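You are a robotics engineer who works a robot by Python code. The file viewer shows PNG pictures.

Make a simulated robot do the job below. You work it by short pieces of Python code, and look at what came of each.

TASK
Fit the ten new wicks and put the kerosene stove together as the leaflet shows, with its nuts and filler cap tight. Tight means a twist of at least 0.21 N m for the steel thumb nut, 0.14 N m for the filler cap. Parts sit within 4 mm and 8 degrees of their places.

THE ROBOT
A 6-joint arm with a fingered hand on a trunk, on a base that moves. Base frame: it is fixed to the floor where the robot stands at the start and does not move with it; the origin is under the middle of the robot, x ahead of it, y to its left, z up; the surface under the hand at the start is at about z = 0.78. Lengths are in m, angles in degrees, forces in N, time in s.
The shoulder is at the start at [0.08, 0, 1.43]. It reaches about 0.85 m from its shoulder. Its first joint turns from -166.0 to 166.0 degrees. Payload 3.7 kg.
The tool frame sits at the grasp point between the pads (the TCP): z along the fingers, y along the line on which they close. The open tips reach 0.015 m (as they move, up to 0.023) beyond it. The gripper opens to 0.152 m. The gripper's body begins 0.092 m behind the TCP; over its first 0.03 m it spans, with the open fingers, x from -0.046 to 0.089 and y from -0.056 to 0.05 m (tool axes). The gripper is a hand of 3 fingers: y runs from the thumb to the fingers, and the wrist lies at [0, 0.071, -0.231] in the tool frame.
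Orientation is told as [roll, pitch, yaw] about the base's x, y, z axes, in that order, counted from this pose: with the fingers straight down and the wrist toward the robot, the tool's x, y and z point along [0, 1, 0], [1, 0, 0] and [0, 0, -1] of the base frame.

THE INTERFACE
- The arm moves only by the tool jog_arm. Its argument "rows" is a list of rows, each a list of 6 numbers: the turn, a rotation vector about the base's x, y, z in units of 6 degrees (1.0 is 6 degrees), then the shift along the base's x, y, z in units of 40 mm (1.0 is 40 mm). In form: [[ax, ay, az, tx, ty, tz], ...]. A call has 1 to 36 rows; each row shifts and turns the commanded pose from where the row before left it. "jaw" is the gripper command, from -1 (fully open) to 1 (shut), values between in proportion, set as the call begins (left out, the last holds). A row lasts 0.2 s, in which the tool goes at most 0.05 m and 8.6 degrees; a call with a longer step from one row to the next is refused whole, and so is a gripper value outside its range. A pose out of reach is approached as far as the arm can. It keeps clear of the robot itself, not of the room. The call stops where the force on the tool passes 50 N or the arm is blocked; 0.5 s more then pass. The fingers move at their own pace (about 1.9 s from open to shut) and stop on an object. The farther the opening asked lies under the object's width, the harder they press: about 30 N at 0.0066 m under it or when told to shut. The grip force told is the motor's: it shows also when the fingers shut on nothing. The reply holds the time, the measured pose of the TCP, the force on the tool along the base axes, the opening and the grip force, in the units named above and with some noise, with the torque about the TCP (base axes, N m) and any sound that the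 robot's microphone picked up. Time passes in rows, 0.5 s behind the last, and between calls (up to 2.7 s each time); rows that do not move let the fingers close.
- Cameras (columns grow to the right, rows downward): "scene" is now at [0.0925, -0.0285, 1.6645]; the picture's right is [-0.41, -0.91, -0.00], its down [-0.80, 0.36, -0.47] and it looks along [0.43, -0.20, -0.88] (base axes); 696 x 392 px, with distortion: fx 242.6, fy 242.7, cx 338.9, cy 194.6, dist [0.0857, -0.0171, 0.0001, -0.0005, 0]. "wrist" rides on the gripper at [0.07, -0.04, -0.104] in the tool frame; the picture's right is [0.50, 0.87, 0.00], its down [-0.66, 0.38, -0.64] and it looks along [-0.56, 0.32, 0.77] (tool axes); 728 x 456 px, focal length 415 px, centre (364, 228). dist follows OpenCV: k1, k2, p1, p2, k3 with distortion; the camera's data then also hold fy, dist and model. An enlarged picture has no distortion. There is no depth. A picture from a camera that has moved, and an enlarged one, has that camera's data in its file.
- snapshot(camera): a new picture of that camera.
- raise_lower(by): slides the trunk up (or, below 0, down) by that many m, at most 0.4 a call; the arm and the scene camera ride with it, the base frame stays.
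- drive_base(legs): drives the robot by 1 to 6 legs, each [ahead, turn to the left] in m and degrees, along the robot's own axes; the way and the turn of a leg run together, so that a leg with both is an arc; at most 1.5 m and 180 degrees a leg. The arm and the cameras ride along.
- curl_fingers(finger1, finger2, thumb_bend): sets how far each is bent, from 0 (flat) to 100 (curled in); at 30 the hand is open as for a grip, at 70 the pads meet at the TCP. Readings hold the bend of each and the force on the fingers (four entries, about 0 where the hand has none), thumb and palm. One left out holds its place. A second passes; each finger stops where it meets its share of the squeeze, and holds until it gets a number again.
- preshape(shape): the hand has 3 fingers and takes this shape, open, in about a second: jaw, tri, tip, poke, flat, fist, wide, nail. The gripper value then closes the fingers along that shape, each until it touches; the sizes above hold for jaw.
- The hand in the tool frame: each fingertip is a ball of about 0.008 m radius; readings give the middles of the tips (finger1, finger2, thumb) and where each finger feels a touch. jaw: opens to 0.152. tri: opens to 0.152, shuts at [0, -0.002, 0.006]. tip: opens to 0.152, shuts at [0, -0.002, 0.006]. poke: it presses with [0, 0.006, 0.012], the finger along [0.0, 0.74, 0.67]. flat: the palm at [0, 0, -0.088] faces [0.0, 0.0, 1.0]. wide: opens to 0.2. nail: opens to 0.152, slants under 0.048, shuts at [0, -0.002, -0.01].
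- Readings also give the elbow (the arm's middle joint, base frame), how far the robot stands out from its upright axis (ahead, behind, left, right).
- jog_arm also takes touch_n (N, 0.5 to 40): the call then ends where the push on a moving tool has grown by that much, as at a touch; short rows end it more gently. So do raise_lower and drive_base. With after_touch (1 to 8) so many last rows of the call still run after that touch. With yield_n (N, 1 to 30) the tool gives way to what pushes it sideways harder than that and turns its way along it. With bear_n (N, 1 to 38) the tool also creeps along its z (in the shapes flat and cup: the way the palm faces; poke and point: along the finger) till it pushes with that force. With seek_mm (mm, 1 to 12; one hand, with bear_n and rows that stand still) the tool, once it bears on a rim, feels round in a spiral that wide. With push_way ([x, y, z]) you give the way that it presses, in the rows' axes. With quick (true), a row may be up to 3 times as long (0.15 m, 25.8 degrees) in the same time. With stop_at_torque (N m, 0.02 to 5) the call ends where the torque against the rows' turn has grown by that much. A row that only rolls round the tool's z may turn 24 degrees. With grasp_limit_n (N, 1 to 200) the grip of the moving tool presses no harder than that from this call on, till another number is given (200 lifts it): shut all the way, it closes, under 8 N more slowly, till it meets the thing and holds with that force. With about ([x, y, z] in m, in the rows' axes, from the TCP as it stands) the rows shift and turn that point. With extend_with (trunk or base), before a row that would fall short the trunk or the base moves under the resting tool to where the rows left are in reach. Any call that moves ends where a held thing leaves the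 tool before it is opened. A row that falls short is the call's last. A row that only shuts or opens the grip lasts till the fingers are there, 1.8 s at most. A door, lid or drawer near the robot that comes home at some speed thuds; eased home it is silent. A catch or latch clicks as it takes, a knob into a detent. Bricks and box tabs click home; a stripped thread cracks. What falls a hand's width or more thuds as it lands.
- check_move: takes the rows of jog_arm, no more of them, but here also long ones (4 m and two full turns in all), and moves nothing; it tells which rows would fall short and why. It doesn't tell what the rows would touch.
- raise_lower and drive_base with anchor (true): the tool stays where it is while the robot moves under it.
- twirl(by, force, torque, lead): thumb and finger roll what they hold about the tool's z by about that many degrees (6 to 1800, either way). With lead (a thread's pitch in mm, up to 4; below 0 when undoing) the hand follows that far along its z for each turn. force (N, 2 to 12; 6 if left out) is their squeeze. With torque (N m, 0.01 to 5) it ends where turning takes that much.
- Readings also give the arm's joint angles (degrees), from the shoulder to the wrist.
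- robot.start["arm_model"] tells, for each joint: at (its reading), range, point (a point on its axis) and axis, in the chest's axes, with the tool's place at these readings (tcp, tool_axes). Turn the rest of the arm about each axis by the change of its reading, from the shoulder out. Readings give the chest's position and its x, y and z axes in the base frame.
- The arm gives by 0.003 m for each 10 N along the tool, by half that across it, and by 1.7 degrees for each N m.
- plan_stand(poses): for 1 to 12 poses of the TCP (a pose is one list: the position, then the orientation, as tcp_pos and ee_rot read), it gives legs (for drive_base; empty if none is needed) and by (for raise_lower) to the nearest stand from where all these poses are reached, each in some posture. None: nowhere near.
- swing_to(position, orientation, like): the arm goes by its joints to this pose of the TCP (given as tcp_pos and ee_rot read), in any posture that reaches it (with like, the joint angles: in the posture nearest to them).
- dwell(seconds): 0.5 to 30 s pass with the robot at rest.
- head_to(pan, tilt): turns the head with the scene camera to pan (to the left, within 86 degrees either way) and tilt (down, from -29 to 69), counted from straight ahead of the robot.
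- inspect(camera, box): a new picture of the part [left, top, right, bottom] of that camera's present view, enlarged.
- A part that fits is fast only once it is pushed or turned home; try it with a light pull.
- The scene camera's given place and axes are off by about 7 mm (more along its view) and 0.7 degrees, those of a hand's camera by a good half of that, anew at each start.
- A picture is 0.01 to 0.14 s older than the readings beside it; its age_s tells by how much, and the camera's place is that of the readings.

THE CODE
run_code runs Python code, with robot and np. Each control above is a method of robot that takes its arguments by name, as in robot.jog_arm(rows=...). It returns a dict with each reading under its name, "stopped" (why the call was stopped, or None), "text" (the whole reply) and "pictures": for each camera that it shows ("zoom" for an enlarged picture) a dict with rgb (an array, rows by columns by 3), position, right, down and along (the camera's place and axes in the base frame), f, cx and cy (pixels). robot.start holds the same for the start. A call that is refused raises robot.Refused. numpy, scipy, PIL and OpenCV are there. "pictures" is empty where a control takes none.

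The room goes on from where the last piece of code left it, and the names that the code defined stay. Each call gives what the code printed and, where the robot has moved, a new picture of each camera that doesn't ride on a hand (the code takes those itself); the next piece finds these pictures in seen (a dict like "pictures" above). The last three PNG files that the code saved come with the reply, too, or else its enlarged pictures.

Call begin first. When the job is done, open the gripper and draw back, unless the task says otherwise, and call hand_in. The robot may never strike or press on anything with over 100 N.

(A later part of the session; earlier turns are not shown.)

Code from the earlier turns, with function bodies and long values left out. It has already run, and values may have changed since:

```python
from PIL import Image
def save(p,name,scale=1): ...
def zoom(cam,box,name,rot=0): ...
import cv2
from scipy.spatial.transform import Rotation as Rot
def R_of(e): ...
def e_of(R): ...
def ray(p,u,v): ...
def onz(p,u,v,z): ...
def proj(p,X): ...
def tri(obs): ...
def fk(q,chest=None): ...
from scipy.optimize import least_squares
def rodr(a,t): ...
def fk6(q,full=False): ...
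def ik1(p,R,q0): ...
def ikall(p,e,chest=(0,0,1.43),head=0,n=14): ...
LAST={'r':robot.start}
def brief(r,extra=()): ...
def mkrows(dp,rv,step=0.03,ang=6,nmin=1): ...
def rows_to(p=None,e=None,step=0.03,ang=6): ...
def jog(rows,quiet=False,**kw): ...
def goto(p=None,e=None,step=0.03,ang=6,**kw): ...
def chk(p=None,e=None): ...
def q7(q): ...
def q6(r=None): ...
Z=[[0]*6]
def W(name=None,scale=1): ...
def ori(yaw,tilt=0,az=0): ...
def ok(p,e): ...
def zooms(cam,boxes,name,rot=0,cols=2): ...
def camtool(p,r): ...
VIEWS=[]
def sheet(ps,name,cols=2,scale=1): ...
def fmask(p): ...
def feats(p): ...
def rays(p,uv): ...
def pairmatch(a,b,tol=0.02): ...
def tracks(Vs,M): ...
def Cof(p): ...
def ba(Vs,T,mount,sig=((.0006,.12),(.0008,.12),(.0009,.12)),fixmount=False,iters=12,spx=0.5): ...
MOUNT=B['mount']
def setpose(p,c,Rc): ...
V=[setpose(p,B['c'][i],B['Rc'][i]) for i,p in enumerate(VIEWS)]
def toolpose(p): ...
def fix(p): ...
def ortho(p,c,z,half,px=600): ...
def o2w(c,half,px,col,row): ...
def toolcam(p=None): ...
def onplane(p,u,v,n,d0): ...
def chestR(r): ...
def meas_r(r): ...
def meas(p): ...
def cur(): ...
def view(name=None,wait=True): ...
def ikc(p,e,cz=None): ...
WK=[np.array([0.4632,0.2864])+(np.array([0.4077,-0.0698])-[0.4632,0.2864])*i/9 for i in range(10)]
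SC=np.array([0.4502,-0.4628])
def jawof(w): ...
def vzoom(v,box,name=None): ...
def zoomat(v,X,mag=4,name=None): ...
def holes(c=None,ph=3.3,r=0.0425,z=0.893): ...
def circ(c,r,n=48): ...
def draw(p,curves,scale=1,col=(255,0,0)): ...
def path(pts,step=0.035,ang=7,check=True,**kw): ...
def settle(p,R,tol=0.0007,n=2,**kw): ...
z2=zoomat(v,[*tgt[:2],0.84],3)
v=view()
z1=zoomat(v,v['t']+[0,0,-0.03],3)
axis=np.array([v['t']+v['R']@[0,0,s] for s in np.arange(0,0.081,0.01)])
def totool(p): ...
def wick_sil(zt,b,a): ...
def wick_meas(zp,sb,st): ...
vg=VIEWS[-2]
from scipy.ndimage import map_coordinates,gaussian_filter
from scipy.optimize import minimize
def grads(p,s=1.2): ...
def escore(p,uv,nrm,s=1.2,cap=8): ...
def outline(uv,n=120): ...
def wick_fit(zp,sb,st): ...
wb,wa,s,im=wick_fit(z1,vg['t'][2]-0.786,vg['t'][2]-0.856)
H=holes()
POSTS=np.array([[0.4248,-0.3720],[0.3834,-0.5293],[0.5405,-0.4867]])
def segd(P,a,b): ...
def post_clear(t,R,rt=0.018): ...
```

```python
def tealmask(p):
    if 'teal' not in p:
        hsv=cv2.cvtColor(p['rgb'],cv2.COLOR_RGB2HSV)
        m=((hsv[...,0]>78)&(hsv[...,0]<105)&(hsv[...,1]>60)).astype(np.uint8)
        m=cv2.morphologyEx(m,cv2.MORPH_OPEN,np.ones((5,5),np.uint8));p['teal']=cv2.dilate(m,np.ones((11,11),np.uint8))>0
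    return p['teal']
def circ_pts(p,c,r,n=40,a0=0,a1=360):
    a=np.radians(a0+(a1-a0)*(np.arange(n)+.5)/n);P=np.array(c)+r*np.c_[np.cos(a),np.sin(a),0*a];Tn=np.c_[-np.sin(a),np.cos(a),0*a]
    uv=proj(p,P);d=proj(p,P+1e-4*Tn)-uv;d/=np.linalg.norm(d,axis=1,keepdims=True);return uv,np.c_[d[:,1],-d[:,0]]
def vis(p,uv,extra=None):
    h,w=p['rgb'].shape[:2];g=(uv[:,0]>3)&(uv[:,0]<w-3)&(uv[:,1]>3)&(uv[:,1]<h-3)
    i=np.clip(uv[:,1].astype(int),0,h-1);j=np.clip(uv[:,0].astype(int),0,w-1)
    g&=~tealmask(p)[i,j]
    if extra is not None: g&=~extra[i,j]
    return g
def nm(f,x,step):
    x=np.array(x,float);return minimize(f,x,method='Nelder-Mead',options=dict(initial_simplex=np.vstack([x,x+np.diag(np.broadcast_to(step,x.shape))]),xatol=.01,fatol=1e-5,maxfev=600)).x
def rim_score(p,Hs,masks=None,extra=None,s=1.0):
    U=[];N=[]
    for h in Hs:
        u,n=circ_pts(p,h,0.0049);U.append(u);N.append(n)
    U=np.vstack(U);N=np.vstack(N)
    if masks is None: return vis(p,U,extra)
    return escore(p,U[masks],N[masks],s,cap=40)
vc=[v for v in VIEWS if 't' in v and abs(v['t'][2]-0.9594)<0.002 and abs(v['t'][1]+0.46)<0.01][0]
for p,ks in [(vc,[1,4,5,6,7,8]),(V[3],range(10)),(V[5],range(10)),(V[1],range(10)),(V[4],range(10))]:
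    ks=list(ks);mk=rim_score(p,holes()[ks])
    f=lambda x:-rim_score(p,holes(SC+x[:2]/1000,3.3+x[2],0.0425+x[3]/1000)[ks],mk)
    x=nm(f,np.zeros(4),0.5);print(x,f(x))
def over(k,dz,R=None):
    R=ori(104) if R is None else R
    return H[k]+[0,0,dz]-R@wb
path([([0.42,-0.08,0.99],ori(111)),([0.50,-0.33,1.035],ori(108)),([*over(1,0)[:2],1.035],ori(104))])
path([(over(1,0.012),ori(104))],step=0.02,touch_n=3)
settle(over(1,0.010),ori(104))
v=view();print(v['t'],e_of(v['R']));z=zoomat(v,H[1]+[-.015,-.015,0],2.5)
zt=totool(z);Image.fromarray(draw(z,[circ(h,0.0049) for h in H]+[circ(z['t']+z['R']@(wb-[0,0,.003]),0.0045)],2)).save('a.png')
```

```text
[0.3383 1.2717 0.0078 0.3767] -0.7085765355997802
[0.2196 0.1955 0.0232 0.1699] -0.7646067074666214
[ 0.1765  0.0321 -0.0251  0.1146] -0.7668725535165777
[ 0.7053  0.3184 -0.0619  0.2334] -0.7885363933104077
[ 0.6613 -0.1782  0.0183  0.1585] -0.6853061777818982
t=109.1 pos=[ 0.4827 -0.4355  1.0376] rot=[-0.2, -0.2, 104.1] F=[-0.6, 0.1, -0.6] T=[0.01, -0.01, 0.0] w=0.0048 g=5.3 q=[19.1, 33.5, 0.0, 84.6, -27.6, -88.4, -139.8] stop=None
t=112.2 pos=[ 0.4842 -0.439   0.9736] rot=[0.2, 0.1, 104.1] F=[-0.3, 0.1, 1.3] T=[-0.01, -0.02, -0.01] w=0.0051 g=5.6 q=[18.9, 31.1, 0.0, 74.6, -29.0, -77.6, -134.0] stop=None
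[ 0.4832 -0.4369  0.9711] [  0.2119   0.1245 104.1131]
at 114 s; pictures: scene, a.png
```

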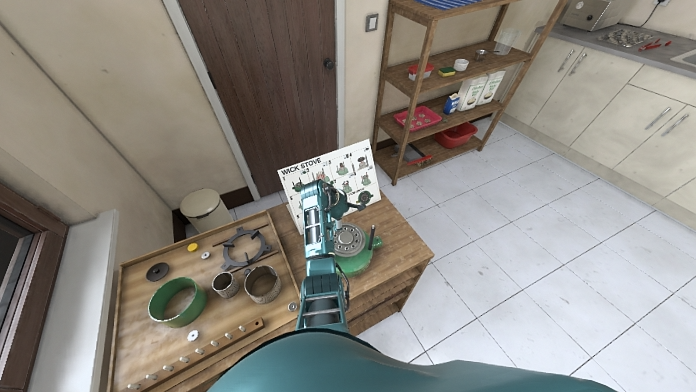

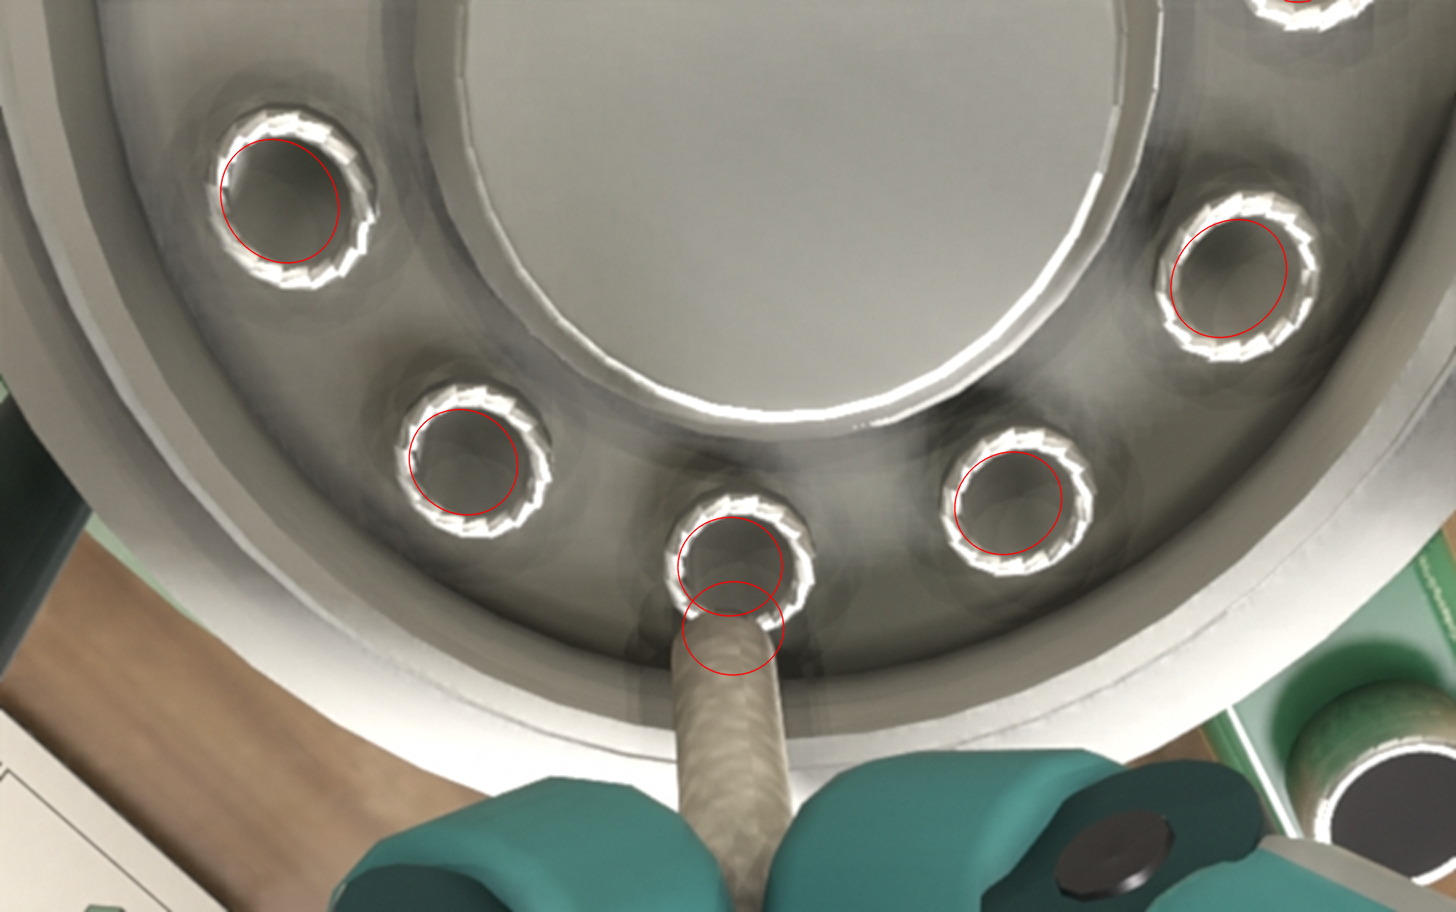

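```python
def axzoom(v,mag=3,s=0.03): return zoomat(v,v['t']+v['R']@[0,0,s],mag)
ims=[z1]
for i in range(3):
    v=view();z=axzoom(v);r=LAST['r'];print(r['gripper_width'],r['finger forces'],r['fingertips']);ims.append(z)
    robot.dwell(seconds=1.5)
sheet([draw(totool(z),[circ(wb-[0,0,.003],0.0045),circ(wa,0.003)]) for z in ims],'a.png')
```

```text
0.0052 [5.9, 4.7, 0.0, 0.1, 5.6, 0.1] [[0.0099, 0.0057, 0.0064], [-0.0089, 0.005, 0.0049], [0.0005, -0.0085, 0.0057]]
0.0052 [5.9, 4.8, 0.0, 0.1, 5.6, 0.0] [[0.0099, 0.0057, 0.0064], [-0.0089, 0.005, 0.0049], [0.0005, -0.0085, 0.0057]]
0.0052 [6.0, 4.9, 0.0, 0.0, 5.6, 0.0] [[0.0099, 0.0057, 0.0064], [-0.0089, 0.005, 0.0049], [0.0005, -0.0085, 0.0057]]
at 121 s; pictures: scene, a.png
```

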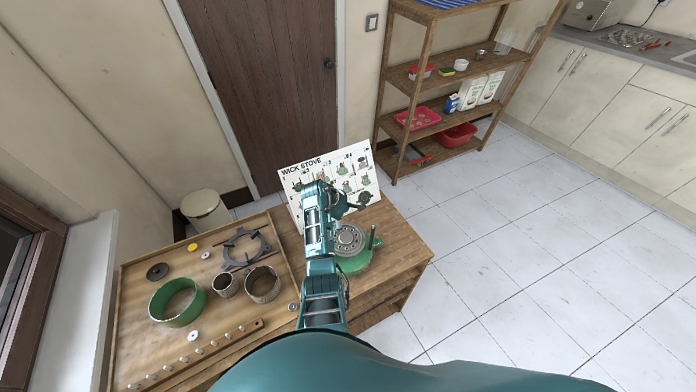

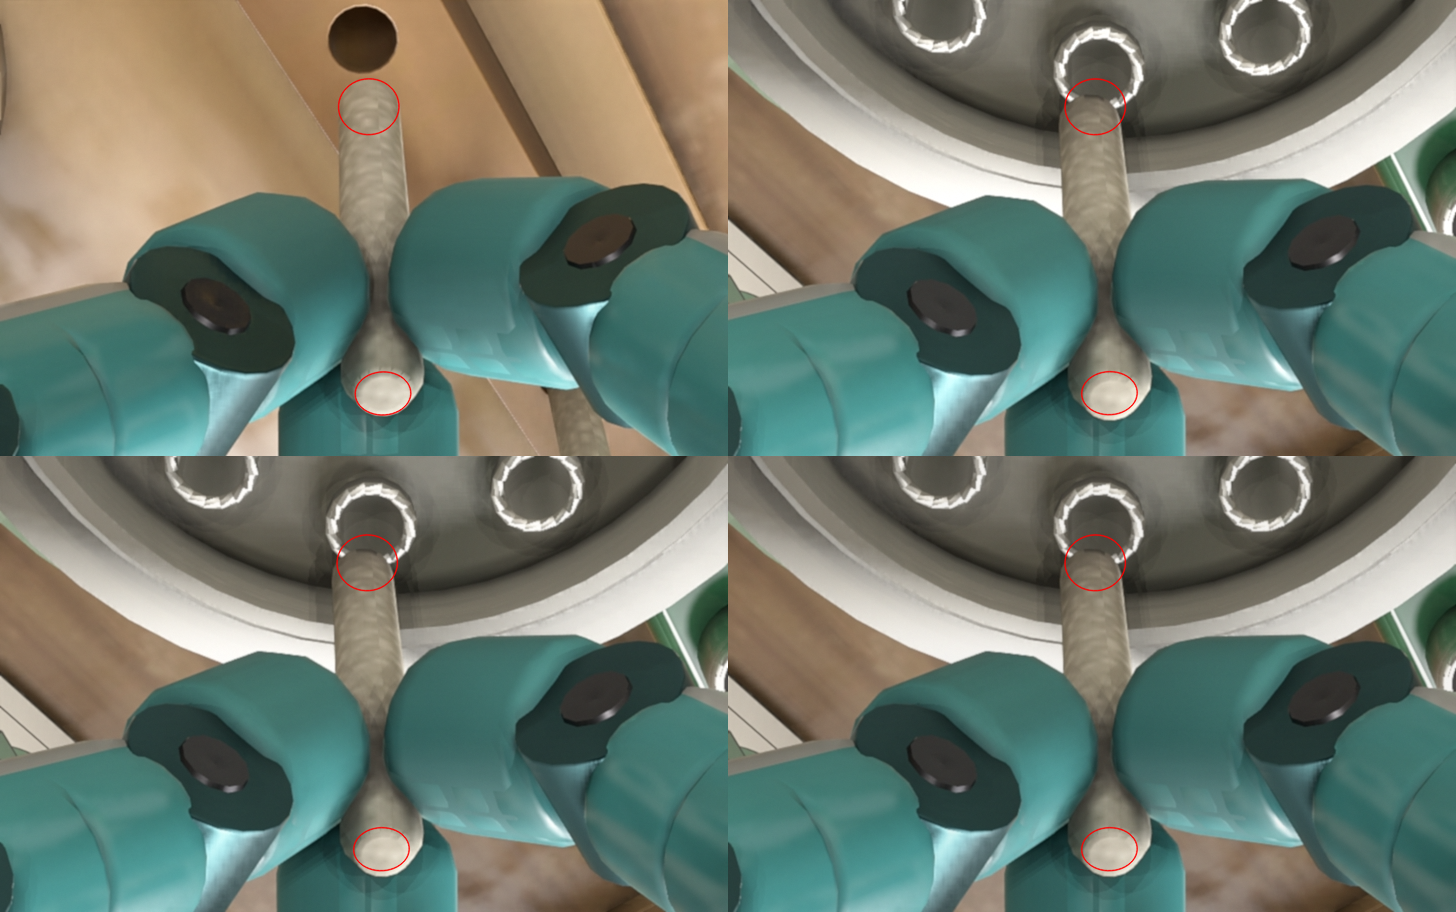

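```python
def tip_fit(zp,sb,a,x0=(0,0),rng=5):
    zt=totool(zp)
    def sc(x,s):
        bb=np.array([x[0]/1000,x[1]/1000,sb]);P,N=outline(wick_sil(zt,bb,a),200)
        k=zt['f']/1246;v0=P[:,1].min();w=P[:,1]<v0+80*k;w2=P[:,1]<v0+14*k
        return -(escore(zt,P[w],N[w],s,4)*2+escore(zt,P[w2],N[w2],s,4))/3
    g=np.arange(-rng,rng+.01,.5);c=sorted((sc(np.add(x0,(i,j)),2.5),i,j) for i in g for j in g)[:4]
    best=min(((sc(x,1.5),tuple(x)) for x in [nm(lambda x:sc(x,1.5),np.add(x0,q[1:]),.3) for q in c]))
    return np.array([best[1][0]/1000,best[1][1]/1000,sb]),-best[0]
def wickmask(zp,b,a):
    zt=totool(zp);d=(a-b)/np.linalg.norm(a-b)
    uv=proj(zt,np.vstack([circ(b,0.004),circ(b+d*.003,0.0055),circ(a,0.0055)]))
    m=np.zeros(zp['rgb'].shape[:2],np.uint8);cv2.fillConvexPoly(m,cv2.convexHull(uv.astype(np.int32)),1);return m>0
def hole_fit(zp,Hs,extra):
    def pts(x):
        U=[];N=[]
        for h in Hs:
            for r,dz in ((0.0049,0),(0.0069,0)):
                u,n=circ_pts(zp,h+[x[0]/1000,x[1]/1000,dz],r);U.append(u);N.append(n)
        return np.vstack(U),np.vstack(N)
    mk=vis(zp,pts((0,0))[0],extra)
    def f(x,s):
        U,N=pts(x);return -escore(zp,U[mk],N[mk],s,30)
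    g=np.arange(-2,2.01,.5);c=min((f((i,j),2.5),i,j) for i in g for j in g)
    x=nm(lambda x:f(x,2.0),c[1:],.3);return np.array([x[0],x[1],0])/1000,-f(x,2.0)
SC=np.array([0.4506,-0.4623]);H=holes(SC,3.3,0.0427)
def aim(k,empty,name=None):
    v=view();z=axzoom(v,3,0.05)
    b,s=tip_fit(z,wb[2],wa,x0=(0,0.5))
    dh,s2=hole_fit(z,H[empty],wickmask(z,b,wa))
    tipw=z['t']+z['R']@b;err=H[k]+dh-tipw
    print('tip',b*1000,round(s,2),'holeoff',dh*1000,round(s2,2),'err',err*1000)
    im=draw(z,[circ(h+dh,r) for h in H for r in (0.0049,)]+[circ(tipw+[0,0,.003],0.0045)],1)
    if name: Image.fromarray(im).resize((1456,912),Image.BICUBIC).save(name)
    return b,err,im,s
b,err,im,s=aim(1,list(range(10)),'a.png')
```

```text
tip [ 5.6694 -1.6617 68.4461] 0.96 holeoff [-1.0274  0.1931  0.    ] 0.7 err [ 4.6855  5.0156 -9.639 ]
at 121 s; pictures: scene, a.png
```

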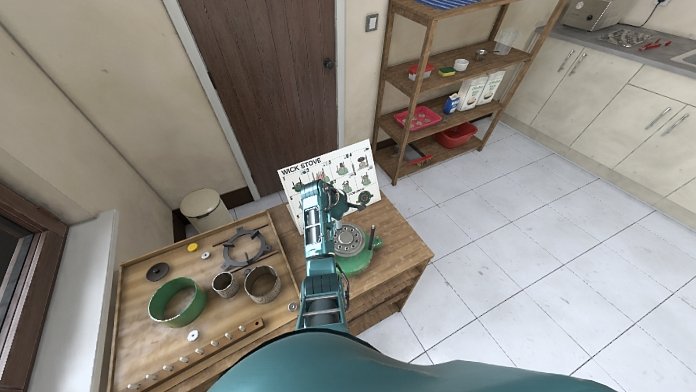

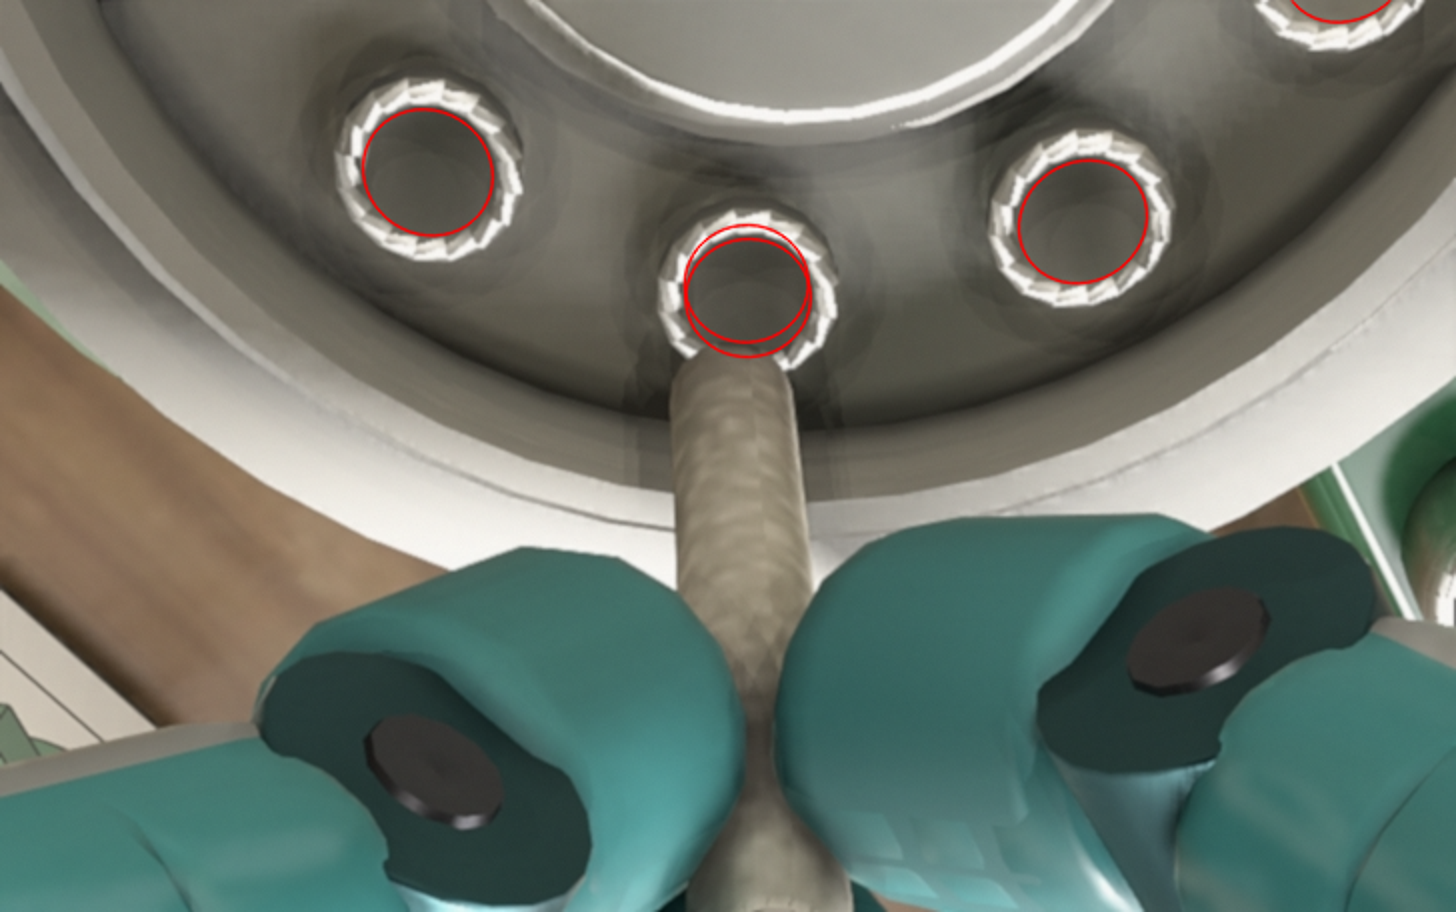

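```python
RW=ori(104)
def boss_meas():
    v=view();z=axzoom(v,3,0.045)
    b,s=tip_fit(z,wb[2],wa,x0=(0,0.5),rng=4)
    return b,s,draw(totool(z),[circ(b-[0,0,.003],0.0045)])
BOSS=np.array([SC[0]+0.004,SC[1]+0.004,0.917])
path([(cur()[0]+[0,0,0.014],RW),(BOSS-RW@wb,RW)],step=0.012)
b,s,im1=boss_meas();print(b*1000,s);wb=b
path([(over(1,0.024),RW),(over(1,0.008),RW)],step=0.012)
def aim(k,empty):
    v=view();z=axzoom(v,3,0.05)
    dh,s2=hole_fit(z,H[empty],wickmask(z,wb,wa))
    tipw=z['t']+z['R']@wb;err=H[k]+dh-tipw
    print('holeoff',dh*1000,round(s2,2),'err',err*1000)
    im=draw(z,[circ(h+dh,r) for h in H for r in (0.0049,)],1)
    im=draw(dict(z,rgb=im),[circ(tipw+[0,0,.003],0.0045)],1,(0,0,255))
    return err,im
err,im2=aim(1,list(range(10)))
sheet([im1,im2],'a.png')
```

```text
t=122.6 pos=[ 0.454  -0.4593  0.9872] rot=[-0.3, 0.0, 103.8] F=[0.1, -0.4, -0.3] T=[-0.02, 0.0, 0.0] w=0.0052 g=5.6 q=[23.4, 28.9, 0.0, 81.6, -26.2, -79.9, -139.7] stop=None
[-2.8338  0.8362 68.4461] 0.9491111620190965
t=124.6 pos=[ 0.4818 -0.4383  0.969 ] rot=[-0.2, 0.0, 103.8] F=[0.4, -0.3, 0.9] T=[-0.01, 0.01, 0.01] w=0.0046 g=5.5 q=[19.2, 30.4, 0.0, 75.2, -28.7, -77.3, -133.8] stop=None
holeoff [-0.215  -0.4202  0.    ] 0.72 err [-0.4944  1.197  -7.5412]
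at 125 s; pictures: scene, a.png
```

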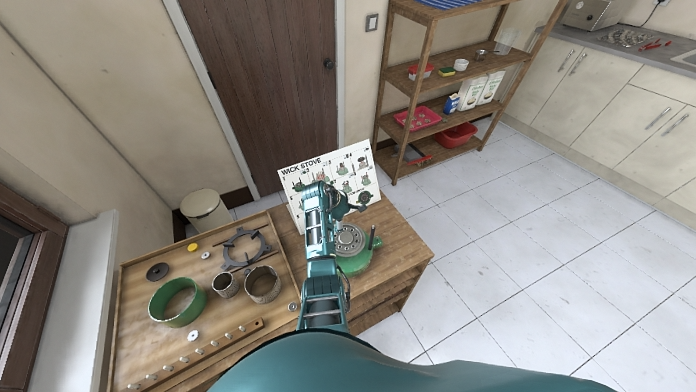

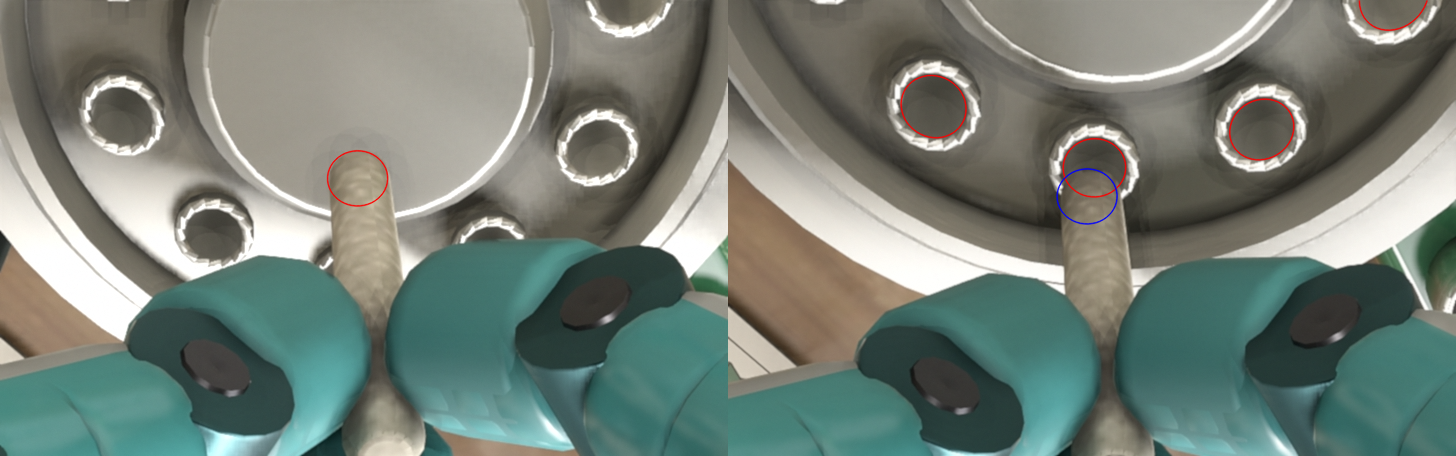

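```python
O3=np.zeros(3)
jog(mkrows(np.array([err[0],err[1],-0.002]),O3,0.004)+Z,quiet=True)
r=jog(mkrows(np.array([0,0,err[2]+0.002-0.010]),O3,0.002),touch_n=2)
print(robot.dwell(seconds=0.6)['mean force'])
v=view();z=axzoom(v,3,0.04);save(z,'a.png');print(v['t'])
```

```text
t=127.7 pos=[ 0.4803 -0.437   0.9512] rot=[-0.2, 0.0, 103.8] F=[-0.2, -1.0, 0.2] T=[0.0, 0.01, -0.02] w=0.0046 g=5.0 q=[19.1, 30.0, 0.0, 72.1, -29.1, -74.4, -132.0] stop=None
[0.12, -0.07, 0.26]
[ 0.4802 -0.4368  0.9513]
at 129 s; pictures: scene, a.png
```

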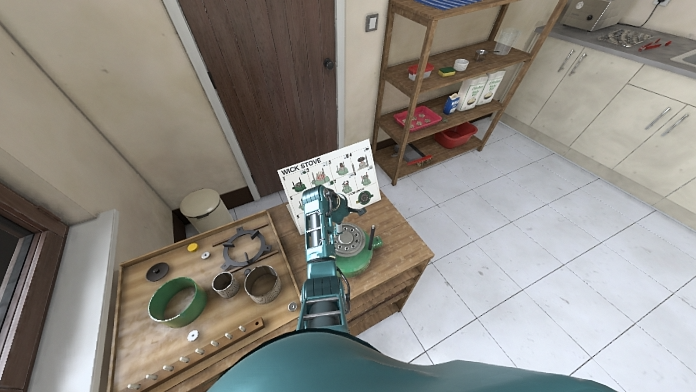

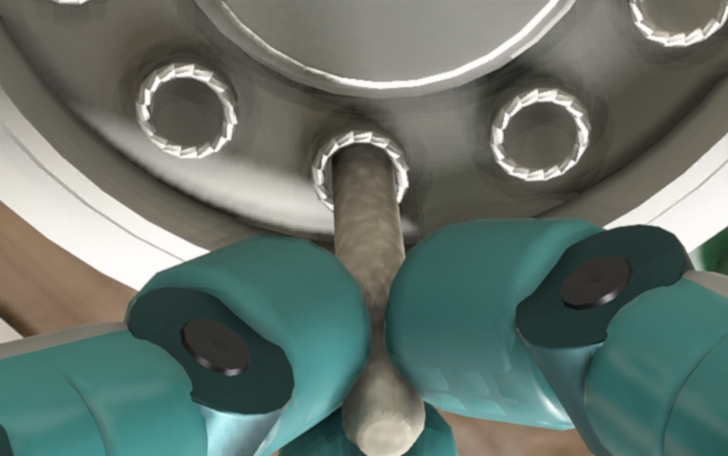

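```python
sh=RW@(wb-np.array([-0.0008,0.002,wb[2]]));print(sh)
r=jog(mkrows(np.array([sh[0],sh[1],-0.014]),O3,0.003)+Z*3,touch_n=3);print(r.get('mean force'))
for i in range(3):
    r=jog(mkrows(np.array([0,0,-0.006]),O3,0.002)+Z*3,touch_n=3);print(r.get('mean force'))
    if r['stopped']: break
v=view();z=axzoom(v,3,0.02);save(z,'a.png');print(v['t'])
```

```text
[ 0.0023 -0.0006  0.    ]
t=130.9 pos=[ 0.4829 -0.437   0.9374] rot=[-0.2, 0.0, 103.8] F=[-0.3, -0.5, -0.3] T=[0.02, -0.04, 0.01] w=0.0044 g=5.2 q=[19.0, 30.1, 0.0, 68.7, -29.7, -71.6, -130.2] stop=None
[-0.31, 0.02, 0.1]
t=132.3 pos=[ 0.4831 -0.4366  0.9315] rot=[-0.2, 0.0, 103.8] F=[0.2, 0.1, -0.8] T=[-0.01, 0.0, 0.02] w=0.0044 g=5.8 q=[19.0, 30.2, 0.0, 67.3, -29.9, -70.5, -129.6] stop=None
[-0.05, 0.15, -0.03]
t=133.7 pos=[ 0.4831 -0.4375  0.9248] rot=[-0.2, 0.0, 103.8] F=[-0.2, 0.1, -0.3] T=[0.0, 0.04, -0.01] w=0.0044 g=5.6 q=[19.0, 30.3, 0.0, 65.8, -30.2, -69.2, -128.8] stop=None
[-0.22, -0.42, -0.16]
t=135.1 pos=[ 0.4833 -0.4376  0.919 ] rot=[-0.2, 0.0, 103.8] F=[0.8, -0.4, 0.2] T=[0.03, 0.01, 0.02] w=0.0044 g=5.8 q=[19.1, 30.3, 0.0, 64.5, -30.4, -68.1, -128.1] stop=None
[-0.15, 0.05, -0.08]
[ 0.483  -0.4378  0.9198]
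at 136 s; pictures: scene, a.png
```

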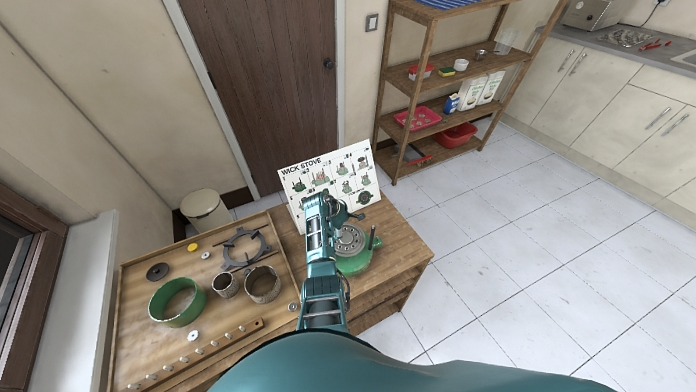

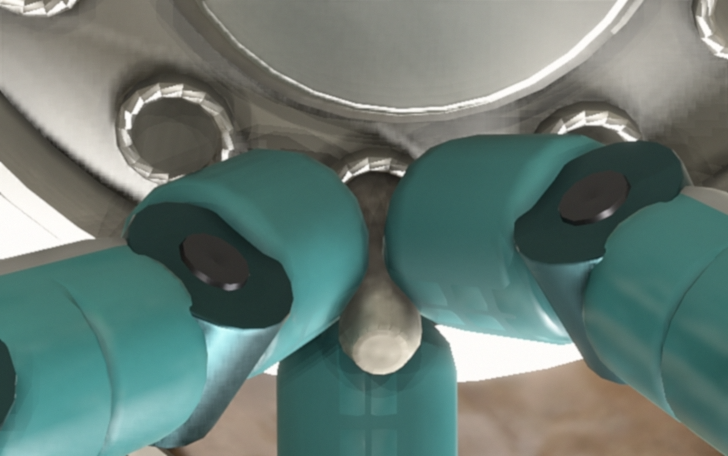

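```python
r=jog(mkrows(np.array([0,0,-0.003]),O3,0.002)+Z*2,touch_n=3)
r=jog(Z*3,jaw=jawof(0.016));print(r['text'][-300:])
v1=view();za=axzoom(v1,3,0.02)
path([(cur()[0]+[0,0,0.03],RW)],step=0.012)
v2=view();zb=zoomat(v2,H[1]+[0,0,.01],4)
sheet([draw(z,[circ([*H[1,:2],zz],0.003) for zz in (0.90,0.91)]) for z in (za,zb)],'a.png')
```

```text
t=136.6 pos=[ 0.4825 -0.4382  0.9182] rot=[-0.2, 0.0, 103.8] F=[-0.1, 0.6, -0.9] T=[-0.02, 0.01, -0.01] w=0.0041 g=5.6 q=[19.1, 30.3, 0.0, 63.9, -30.5, -67.5, -127.8] stop=None
t=138.2 pos=[ 0.4825 -0.4382  0.9182] rot=[-0.3, 0.0, 103.8] F=[0.0, -0.1, 0.5] T=[0.02, 0.01, 0.03] w=0.0159 g=0.1 q=[19.1, 30.3, 0.0, 63.9, -30.5, -67.5, -127.8] stop=None
50.0, -30.0]
trunk travel left (down, up): [-0.8, 0.04]
robot x, y, heading: [-0.0199, -0.1286, -10.0]
stands out: [0.602, 0.268, 0.304, 0.308]
chest position: [-0.0211, -0.1282, 1.4404]
chest axes: [[0.9846, -0.1748, 0.0], [0.1748, 0.9846, 0.0001], [0.0, -0.0001, 1.0]]
head pan, tilt: [-25.1, 50.0]
t=139.8 pos=[ 0.4823 -0.4391  0.9454] rot=[0.2, 0.3, 104.3] F=[-0.4, -0.1, -0.1] T=[0.0, -0.02, -0.03] w=0.0159 g=0.0 q=[18.9, 30.2, 0.0, 70.3, -29.7, -72.8, -131.5] stop=None
at 140 s; pictures: scene, a.png
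```

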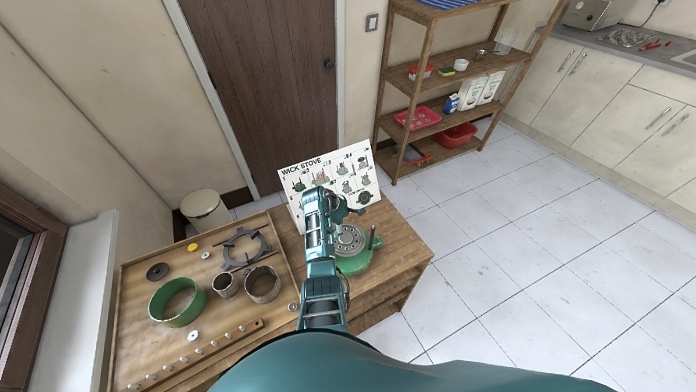

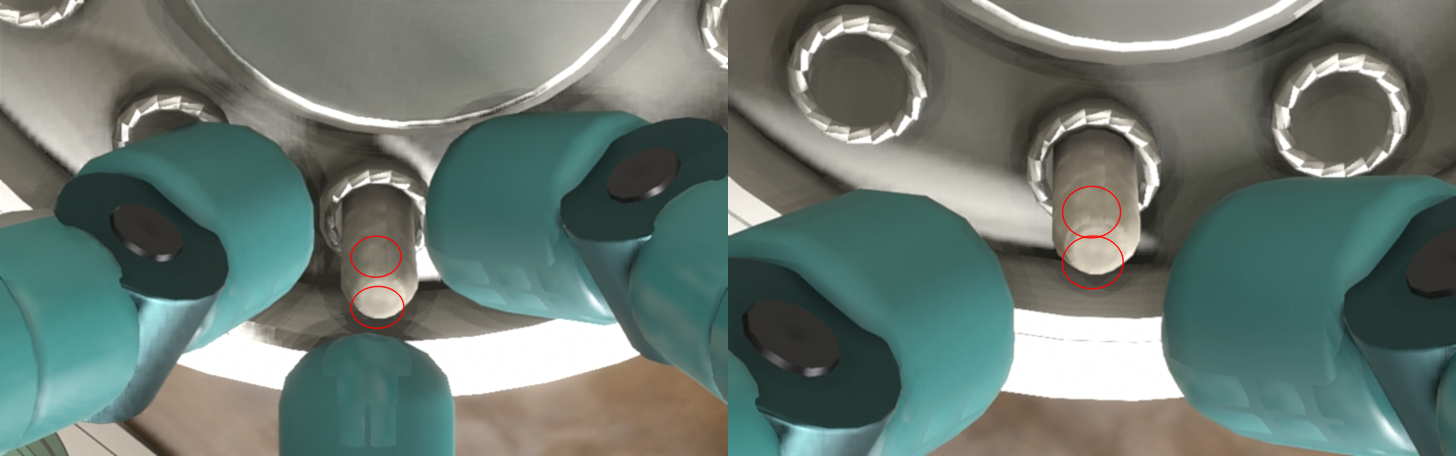

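```python
jog(Z*3,jaw=1,quiet=True)
settle([*H[1,:2],0.928],RW)
r=jog(mkrows(np.array([0,0,-0.014]),O3,0.001),touch_n=4);print(robot.dwell(seconds=0.6)['mean force']);print(r['text'][:120],r['finger forces'])
jog(mkrows(np.array([0,0,0.03]),O3,0.01),quiet=True);jog(Z*2,jaw=jawof(0.02),quiet=True)
v2=view();zb=zoomat(v2,H[1]+[0,0,.01],4)
dh,_=hole_fit(zb,H[[0,2]],None);print(dh)
Image.fromarray(draw(zb,[circ([*(H[1]+dh)[:2],zz],0.003) for zz in (0.90,0.91)])).save('a.png')
```

```text
t=146.4 pos=[ 0.4851 -0.4349  0.9232] rot=[0.2, -0.3, 104.1] F=[-0.2, 0.2, 1.5] T=[0.0, 0.05, -0.02] w=0.0 g=5.5 q=[18.8, 30.4, 0.0, 65.3, -30.1, -69.1, -128.7] stop=stopped in row 9: the force on the tool changed by as much as was asked; the commanded pose now lies on the row's line, as far along as the tool got
[-0.11, -0.11, 1.75]
time: 146.4
tcp_pos: [0.4851, -0.4349, 0.9232]
ee_rot: [0.2, -0.3, 104.1]
contact_force: [-0.2, 0.2, 1.5]
torque: [0.0,  [0.0, 0.1, 0.0, 0.0, 0.0, 0.0]
[-0.0011 -0.0006  0.    ]
at 150 s; pictures: scene, a.png
```

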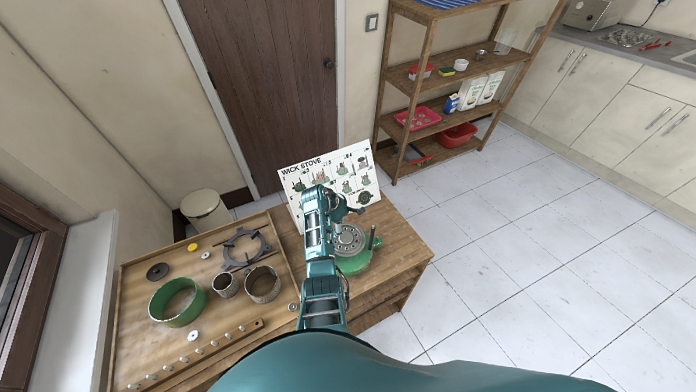

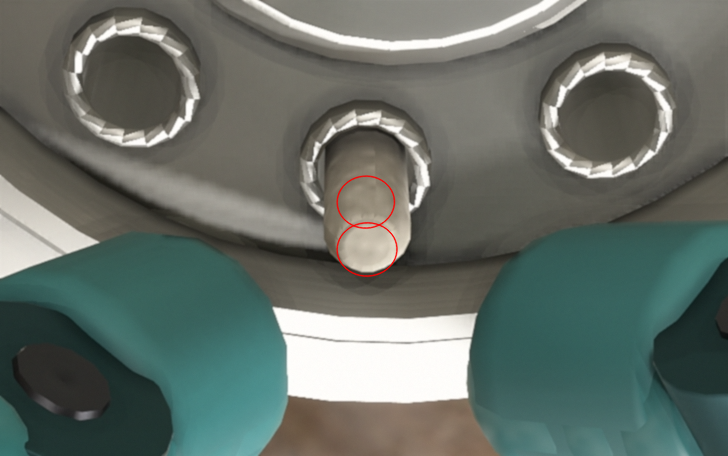

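```python
print('sill',tri([(V[11],264,405),(V[12],281,376),(V[13],147,284)]))
for i,y in zip(range(9),[200,195,185,175,171,111,111,111,111]):
    for cz in (1.44,1.36):
        print(i,y,cz,ikc([*WK[i],0.854],ori(y),cz),ikc([*WK[i],0.97],ori(y),cz))
```

```text
sill (array([1.2204, 0.2383, 0.8039]), [array([-0.3,  2.9]), array([-1.6,  0.8]), array([ 3.7, -3.6])])
0 200 1.44 [] [[-60, 44, 49, -22, -59, -144]]
0 200 1.36 [[-60, 47, 37, -25, -50, -140], [-60, 47, 37, 155, 50, 40]] [[-60, 46, 64, -20, -74, -151]]
1 195 1.44 [] [[-58, 37, 63, -23, -67, -144]]
1 195 1.36 [[-58, 37, 55, -24, -60, -141]] [[-58, 40, 76, -21, -81, -150]]
2 185 1.44 [[-57, 35, 41, -34, -50, -122], [-57, 35, 41, 146, 50, 58]] [[-57, 32, 73, -26, -74, -138]]
2 185 1.36 [[-57, 31, 66, -28, -68, -134]] [[-57, 35, 84, -25, -88, -145]]
3 175 1.44 [[-55, 28, 53, -35, -59, -118]] [[-55, 27, 81, -30, -81, -133]]
3 175 1.36 [[-55, 26, 74, -31, -75, -129]] [[-55, 32, 91, -30, -94, -140]]
4 171 1.44 [[-52, 22, 64, -34, -63, -119]] [[-52, 22, 89, -30, -84, -133]]
4 171 1.36 [[-52, 21, 83, -31, -78, -130]] [[-52, 27, 99, -30, -98, -141]]
5 111 1.44 [[-50, 31, 48, -37, -94, -68]] [[-50, 29, 77, -42, -115, -86]]
5 111 1.36 [[-50, 29, 71, -40, -109, -81]] []
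6 111 1.44 [[-47, 24, 61, -38, -96, -75]] []
6 111 1.36 [[-47, 23, 80, -41, -110, -86]] []
7 111 1.44 [[-43, 18, 70, -39, -96, -80]] [[-43, 19, 94, -44, -115, -97]]
7 111 1.36 [[-43, 18, 88, -42, -110, -92]] []
8 111 1.44 [[-38, 13, 77, -40, -95, -85]] [[-38, 15, 100, -44, -114, -102]]
8 111 1.36 [[-38, 14, 94, -42, -108, -96]] []
at 150 s; pictures: none, as the robot has not moved
```

```python
YAWS=[200,195,185,175,171,171,171,111,111,111]
EMPTY=[0,2,3,4,5,6,7,8,9]
def to_rack(i):
    y=YAWS[i];p=cur()[0]
    pts=[([*p[:2],1.035],RW),([0.49,-0.33,1.035],ori(108)),([0.47,-0.15,1.01],ori(min(y,130))),([WK[i][0]+0.015,WK[i][1]-0.02,0.97],ori(y))]
    path(pts,step=0.045,ang=8,jaw=jawof(0.02),quiet=True)
    if i<2: LAST['r']=robot.raise_lower(by=-0.08)
    path([([*WK[i],0.885],ori(y))],step=0.025,quiet=True)
def pick_wick(i):
    global wb,wa
    y=YAWS[i];R=ori(y)
    v=view();z=zoomat(v,[*WK[i],0.85],4)
    def f(x,s):
        u,n=circ_pts(z,[WK[i][0]+x[0]/1000,WK[i][1]+x[1]/1000,0.856],0.003,30);return -escore(z,u,n,s,6)
    g=np.arange(-2.5,2.51,.5);c=min((f((a,b),2),a,b) for a in g for b in g);x=nm(lambda x:f(x,1.5),c[1:],.3)
    top=WK[i]+x/1000;im0=draw(z,[circ([*top,0.856],0.003)])
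    tgt=np.r_[(top+WK[i])/2,0.854]
    d=tgt-v['t'];rv=Rot.from_matrix(R@v['R'].T).as_rotvec()
    jog(mkrows(np.r_[d[:2],-0.003],rv,0.005)+Z,quiet=True)
    r=jog(mkrows(np.array([0,0,d[2]+0.003]),O3,0.006),touch_n=4,quiet=True)
    assert not r['stopped']
    r=jog(Z*4,jaw=1,grasp_limit_n=8,quiet=True);vg=view(wait=False);ff=r['finger forces']
    print('wick',i,'top off',x,'at',vg['t'],'w',r['gripper_width'],ff,r.get('mean force'))
    assert min(ff[0],ff[1],ff[4])>2.5
    r=jog(mkrows(np.array([0,0,0.05]),O3,0.008),quiet=True);assert not r['stopped']
    v=view();z=axzoom(v);ff=LAST['r']['finger forces'];assert min(ff[0],ff[1],ff[4])>2.5
    wb,wa,s,im=wick_fit(z,vg['t'][2]-0.786,vg['t'][2]-0.856);print('  wb',wb*1000,'wa',wa*1000,round(s,2))
    return [im0,im]
def carry_wick(i):
    global wb,wa
    y=YAWS[i]
    if i<2: LAST['r']=robot.raise_lower(by=0.08)
    path([([WK[i][0]+0.01,WK[i][1],0.98],ori(y)),([0.47,-0.15,1.01],ori(min(y,130))),([0.50,-0.33,1.035],ori(108)),([BOSS[0]+.01,BOSS[1]+0.03,1.035],RW),(BOSS+[0,0,.02]-RW@wb,RW),(BOSS-RW@wb,RW)],step=0.03,ang=6,quiet=True)
    v=view();z=axzoom(v,3,0.04)
    b,s=tip_fit(z,wb[2],wa,x0=wb[:2]*1000,rng=4.5)
    print('  tip',b*1000,round(s,2));wb=b
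    return [draw(totool(z),[circ(b-[0,0,.003],0.0045),circ(wa,0.003)])],s
def put_wick(k):
    path([(over(k,0.026),RW),(over(k,0.009),RW)],step=0.012,quiet=True)
    err,im=aim(k,EMPTY)
    assert np.linalg.norm(err[:2])<0.005
    jog(mkrows(np.array([err[0],err[1],-0.002]),O3,0.004)+Z,quiet=True)
    r=jog(mkrows(np.array([0,0,err[2]+0.002-0.010]),O3,0.002),touch_n=2,quiet=True)
    v=view();z=axzoom(v,3,0.04);ims=[im,z['rgb']]
    return ims,r['stopped']
def finish_wick(k):
    sh=RW@(wb-np.array([wa[0],wa[1],wb[2]]))
    r=jog(mkrows(np.array([sh[0],sh[1],-0.012]),O3,0.003),touch_n=3,quiet=True);assert not r['stopped']
    r=jog(mkrows(np.array([0,0,0.924-cur()[0][2]]),O3,0.003)+Z*3,touch_n=3,quiet=True);print('  down',cur()[0],r.get('mean force'),r['gripper_width']);assert not r['stopped']
    jog(Z*3,jaw=jawof(0.015),quiet=True)
    jog(mkrows(np.array([0,0,0.03]),O3,0.012),quiet=True)
    EMPTY.remove(k)
    v=view();z=zoomat(v,H[k]+[-.005,-.005,.01],3)
    return [draw(z,[circ([*H[k,:2],0.909],0.003)])]
to_rack(8);ims=pick_wick(8);a,s=carry_wick(8);ims+=a
a,st=put_wick(2);ims+=a;print(st)
sheet(ims,'a.png',cols=3,scale=0.66)
```

```text
wick 8 top off [-0.8629 -0.6613] at [ 0.4141 -0.0314  0.855 ] w 0.0036 [6.7, 4.8, 0.0, 0.1, 6.2, 0.0] [-0.2, -0.03, 0.27]
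  wb [-1.7653  1.0343 68.9977] wa [-0.8917  0.5995 -1.0023] 0.79
  tip [-1.9687 -0.0562 68.9977] 0.93
holeoff [ 0.0194 -0.4687  0.    ] 0.64 err [-0.4999 -0.2731 -8.8541]
None
at 172 s; pictures: scene, a.png
```

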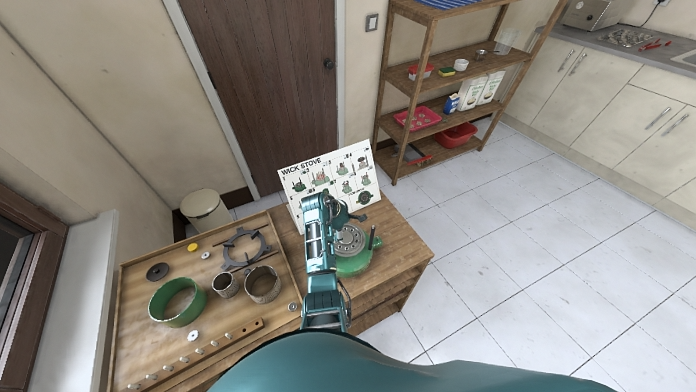

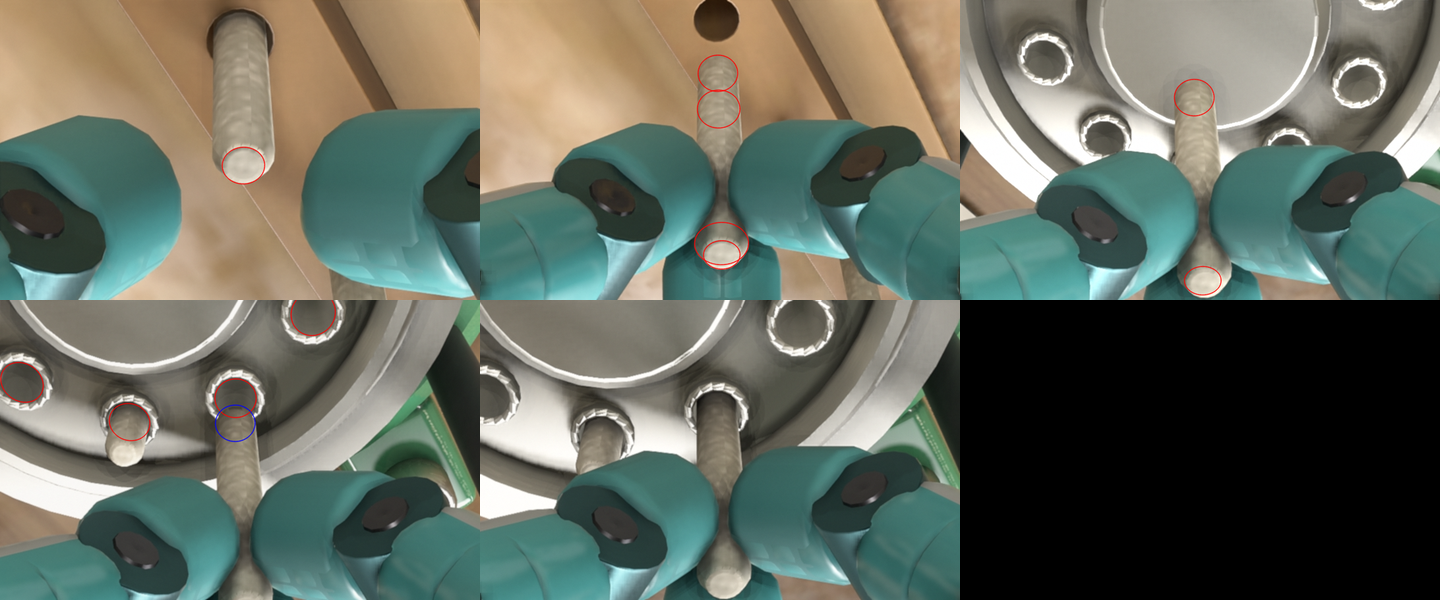

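```python
def cycle(i,k,prev):
    ims=finish_wick(prev) if prev is not None else []
    try:
        to_rack(i);ims+=pick_wick(i);a,s=carry_wick(i);ims+=a
        assert s>0.8
        a,st=put_wick(k);ims+=a;print('entry stop:',st)
    finally: sheet(ims,'a.png',cols=3,scale=0.66)
cycle(7,0,2)
```

```text
down [ 0.4597 -0.422   0.9242] [0.02, -0.2, 0.04] 0.0042
wick 7 top off [-0.9683 -0.3205] at [0.4195 0.0087 0.855 ] w 0.0052 [7.6, 7.6, 0.0, 0.0, 7.5, 0.0] [-0.09, -0.14, 0.35]
  wb [ 0.0548  0.7491 68.9706] wa [-1.3253  0.9515 -1.0294] 0.8
  tip [-0.4945 -0.1635 68.9706] 0.9
holeoff [-0.4005 -0.6766  0.    ] 0.65 err [ 0.7791 -0.1424 -9.3212]
entry stop: None
at 201 s; pictures: scene, a.png
```

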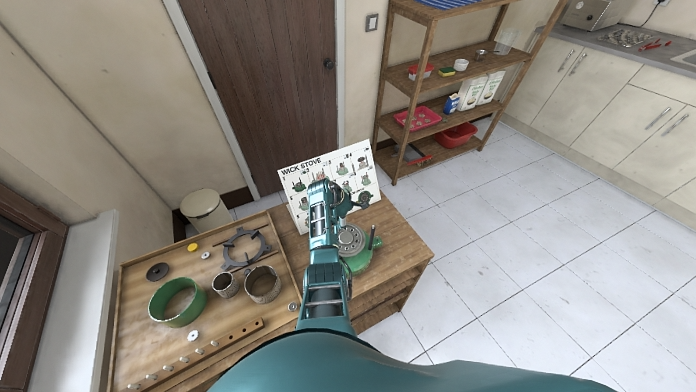

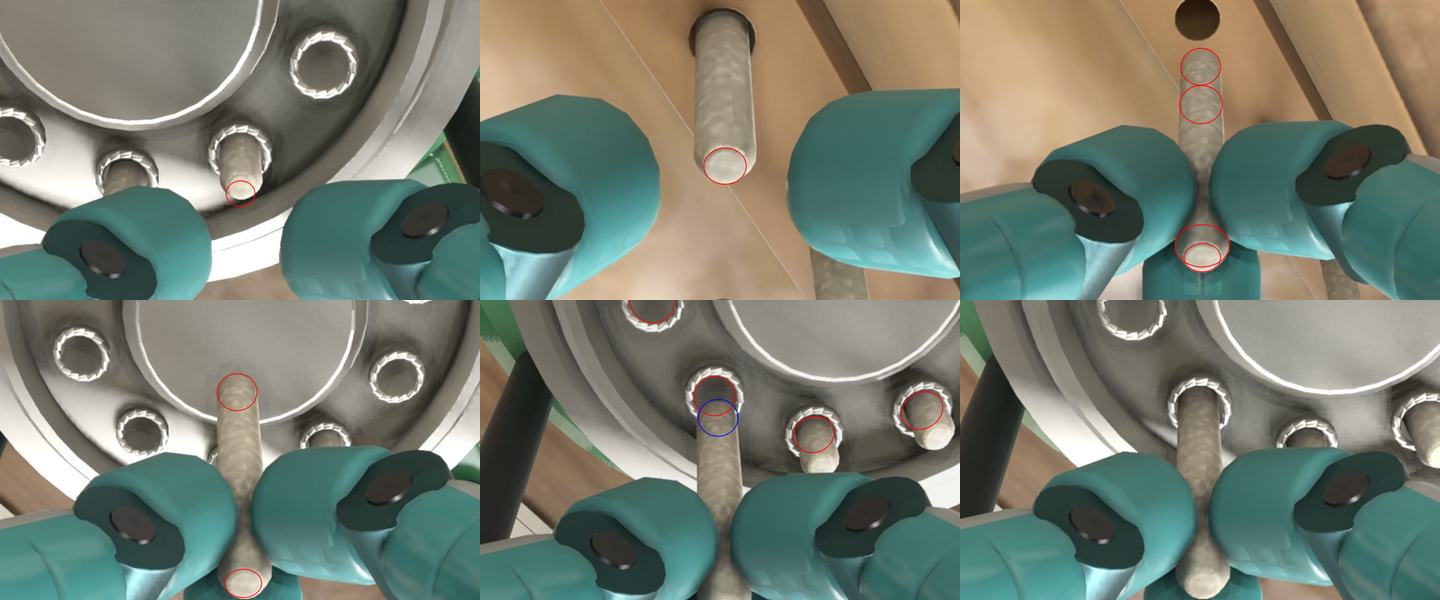

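```python
cycle(6,3,0)
```

```text
down [ 0.4914 -0.4615  0.9252] [0.33, 0.64, 0.09] 0.0055
wick 6 top off [-1.9816 -0.6072] at [0.4254 0.0483 0.8544] w 0.0049 [7.3, 7.2, 0.0, 0.0, 7.0, 0.0] [-0.14, 0.05, 0.33]
  wb [-0.7504  4.2605 68.3659] wa [-1.2477  0.9285 -1.6341] 0.22
  tip [-0.5308 -0.1949 68.3659] 0.91
holeoff [-0.5813 -0.4939  0.    ] 0.69 err [-1.0328  0.396  -9.493 ]
entry stop: None
at 231 s; pictures: scene, a.png
```

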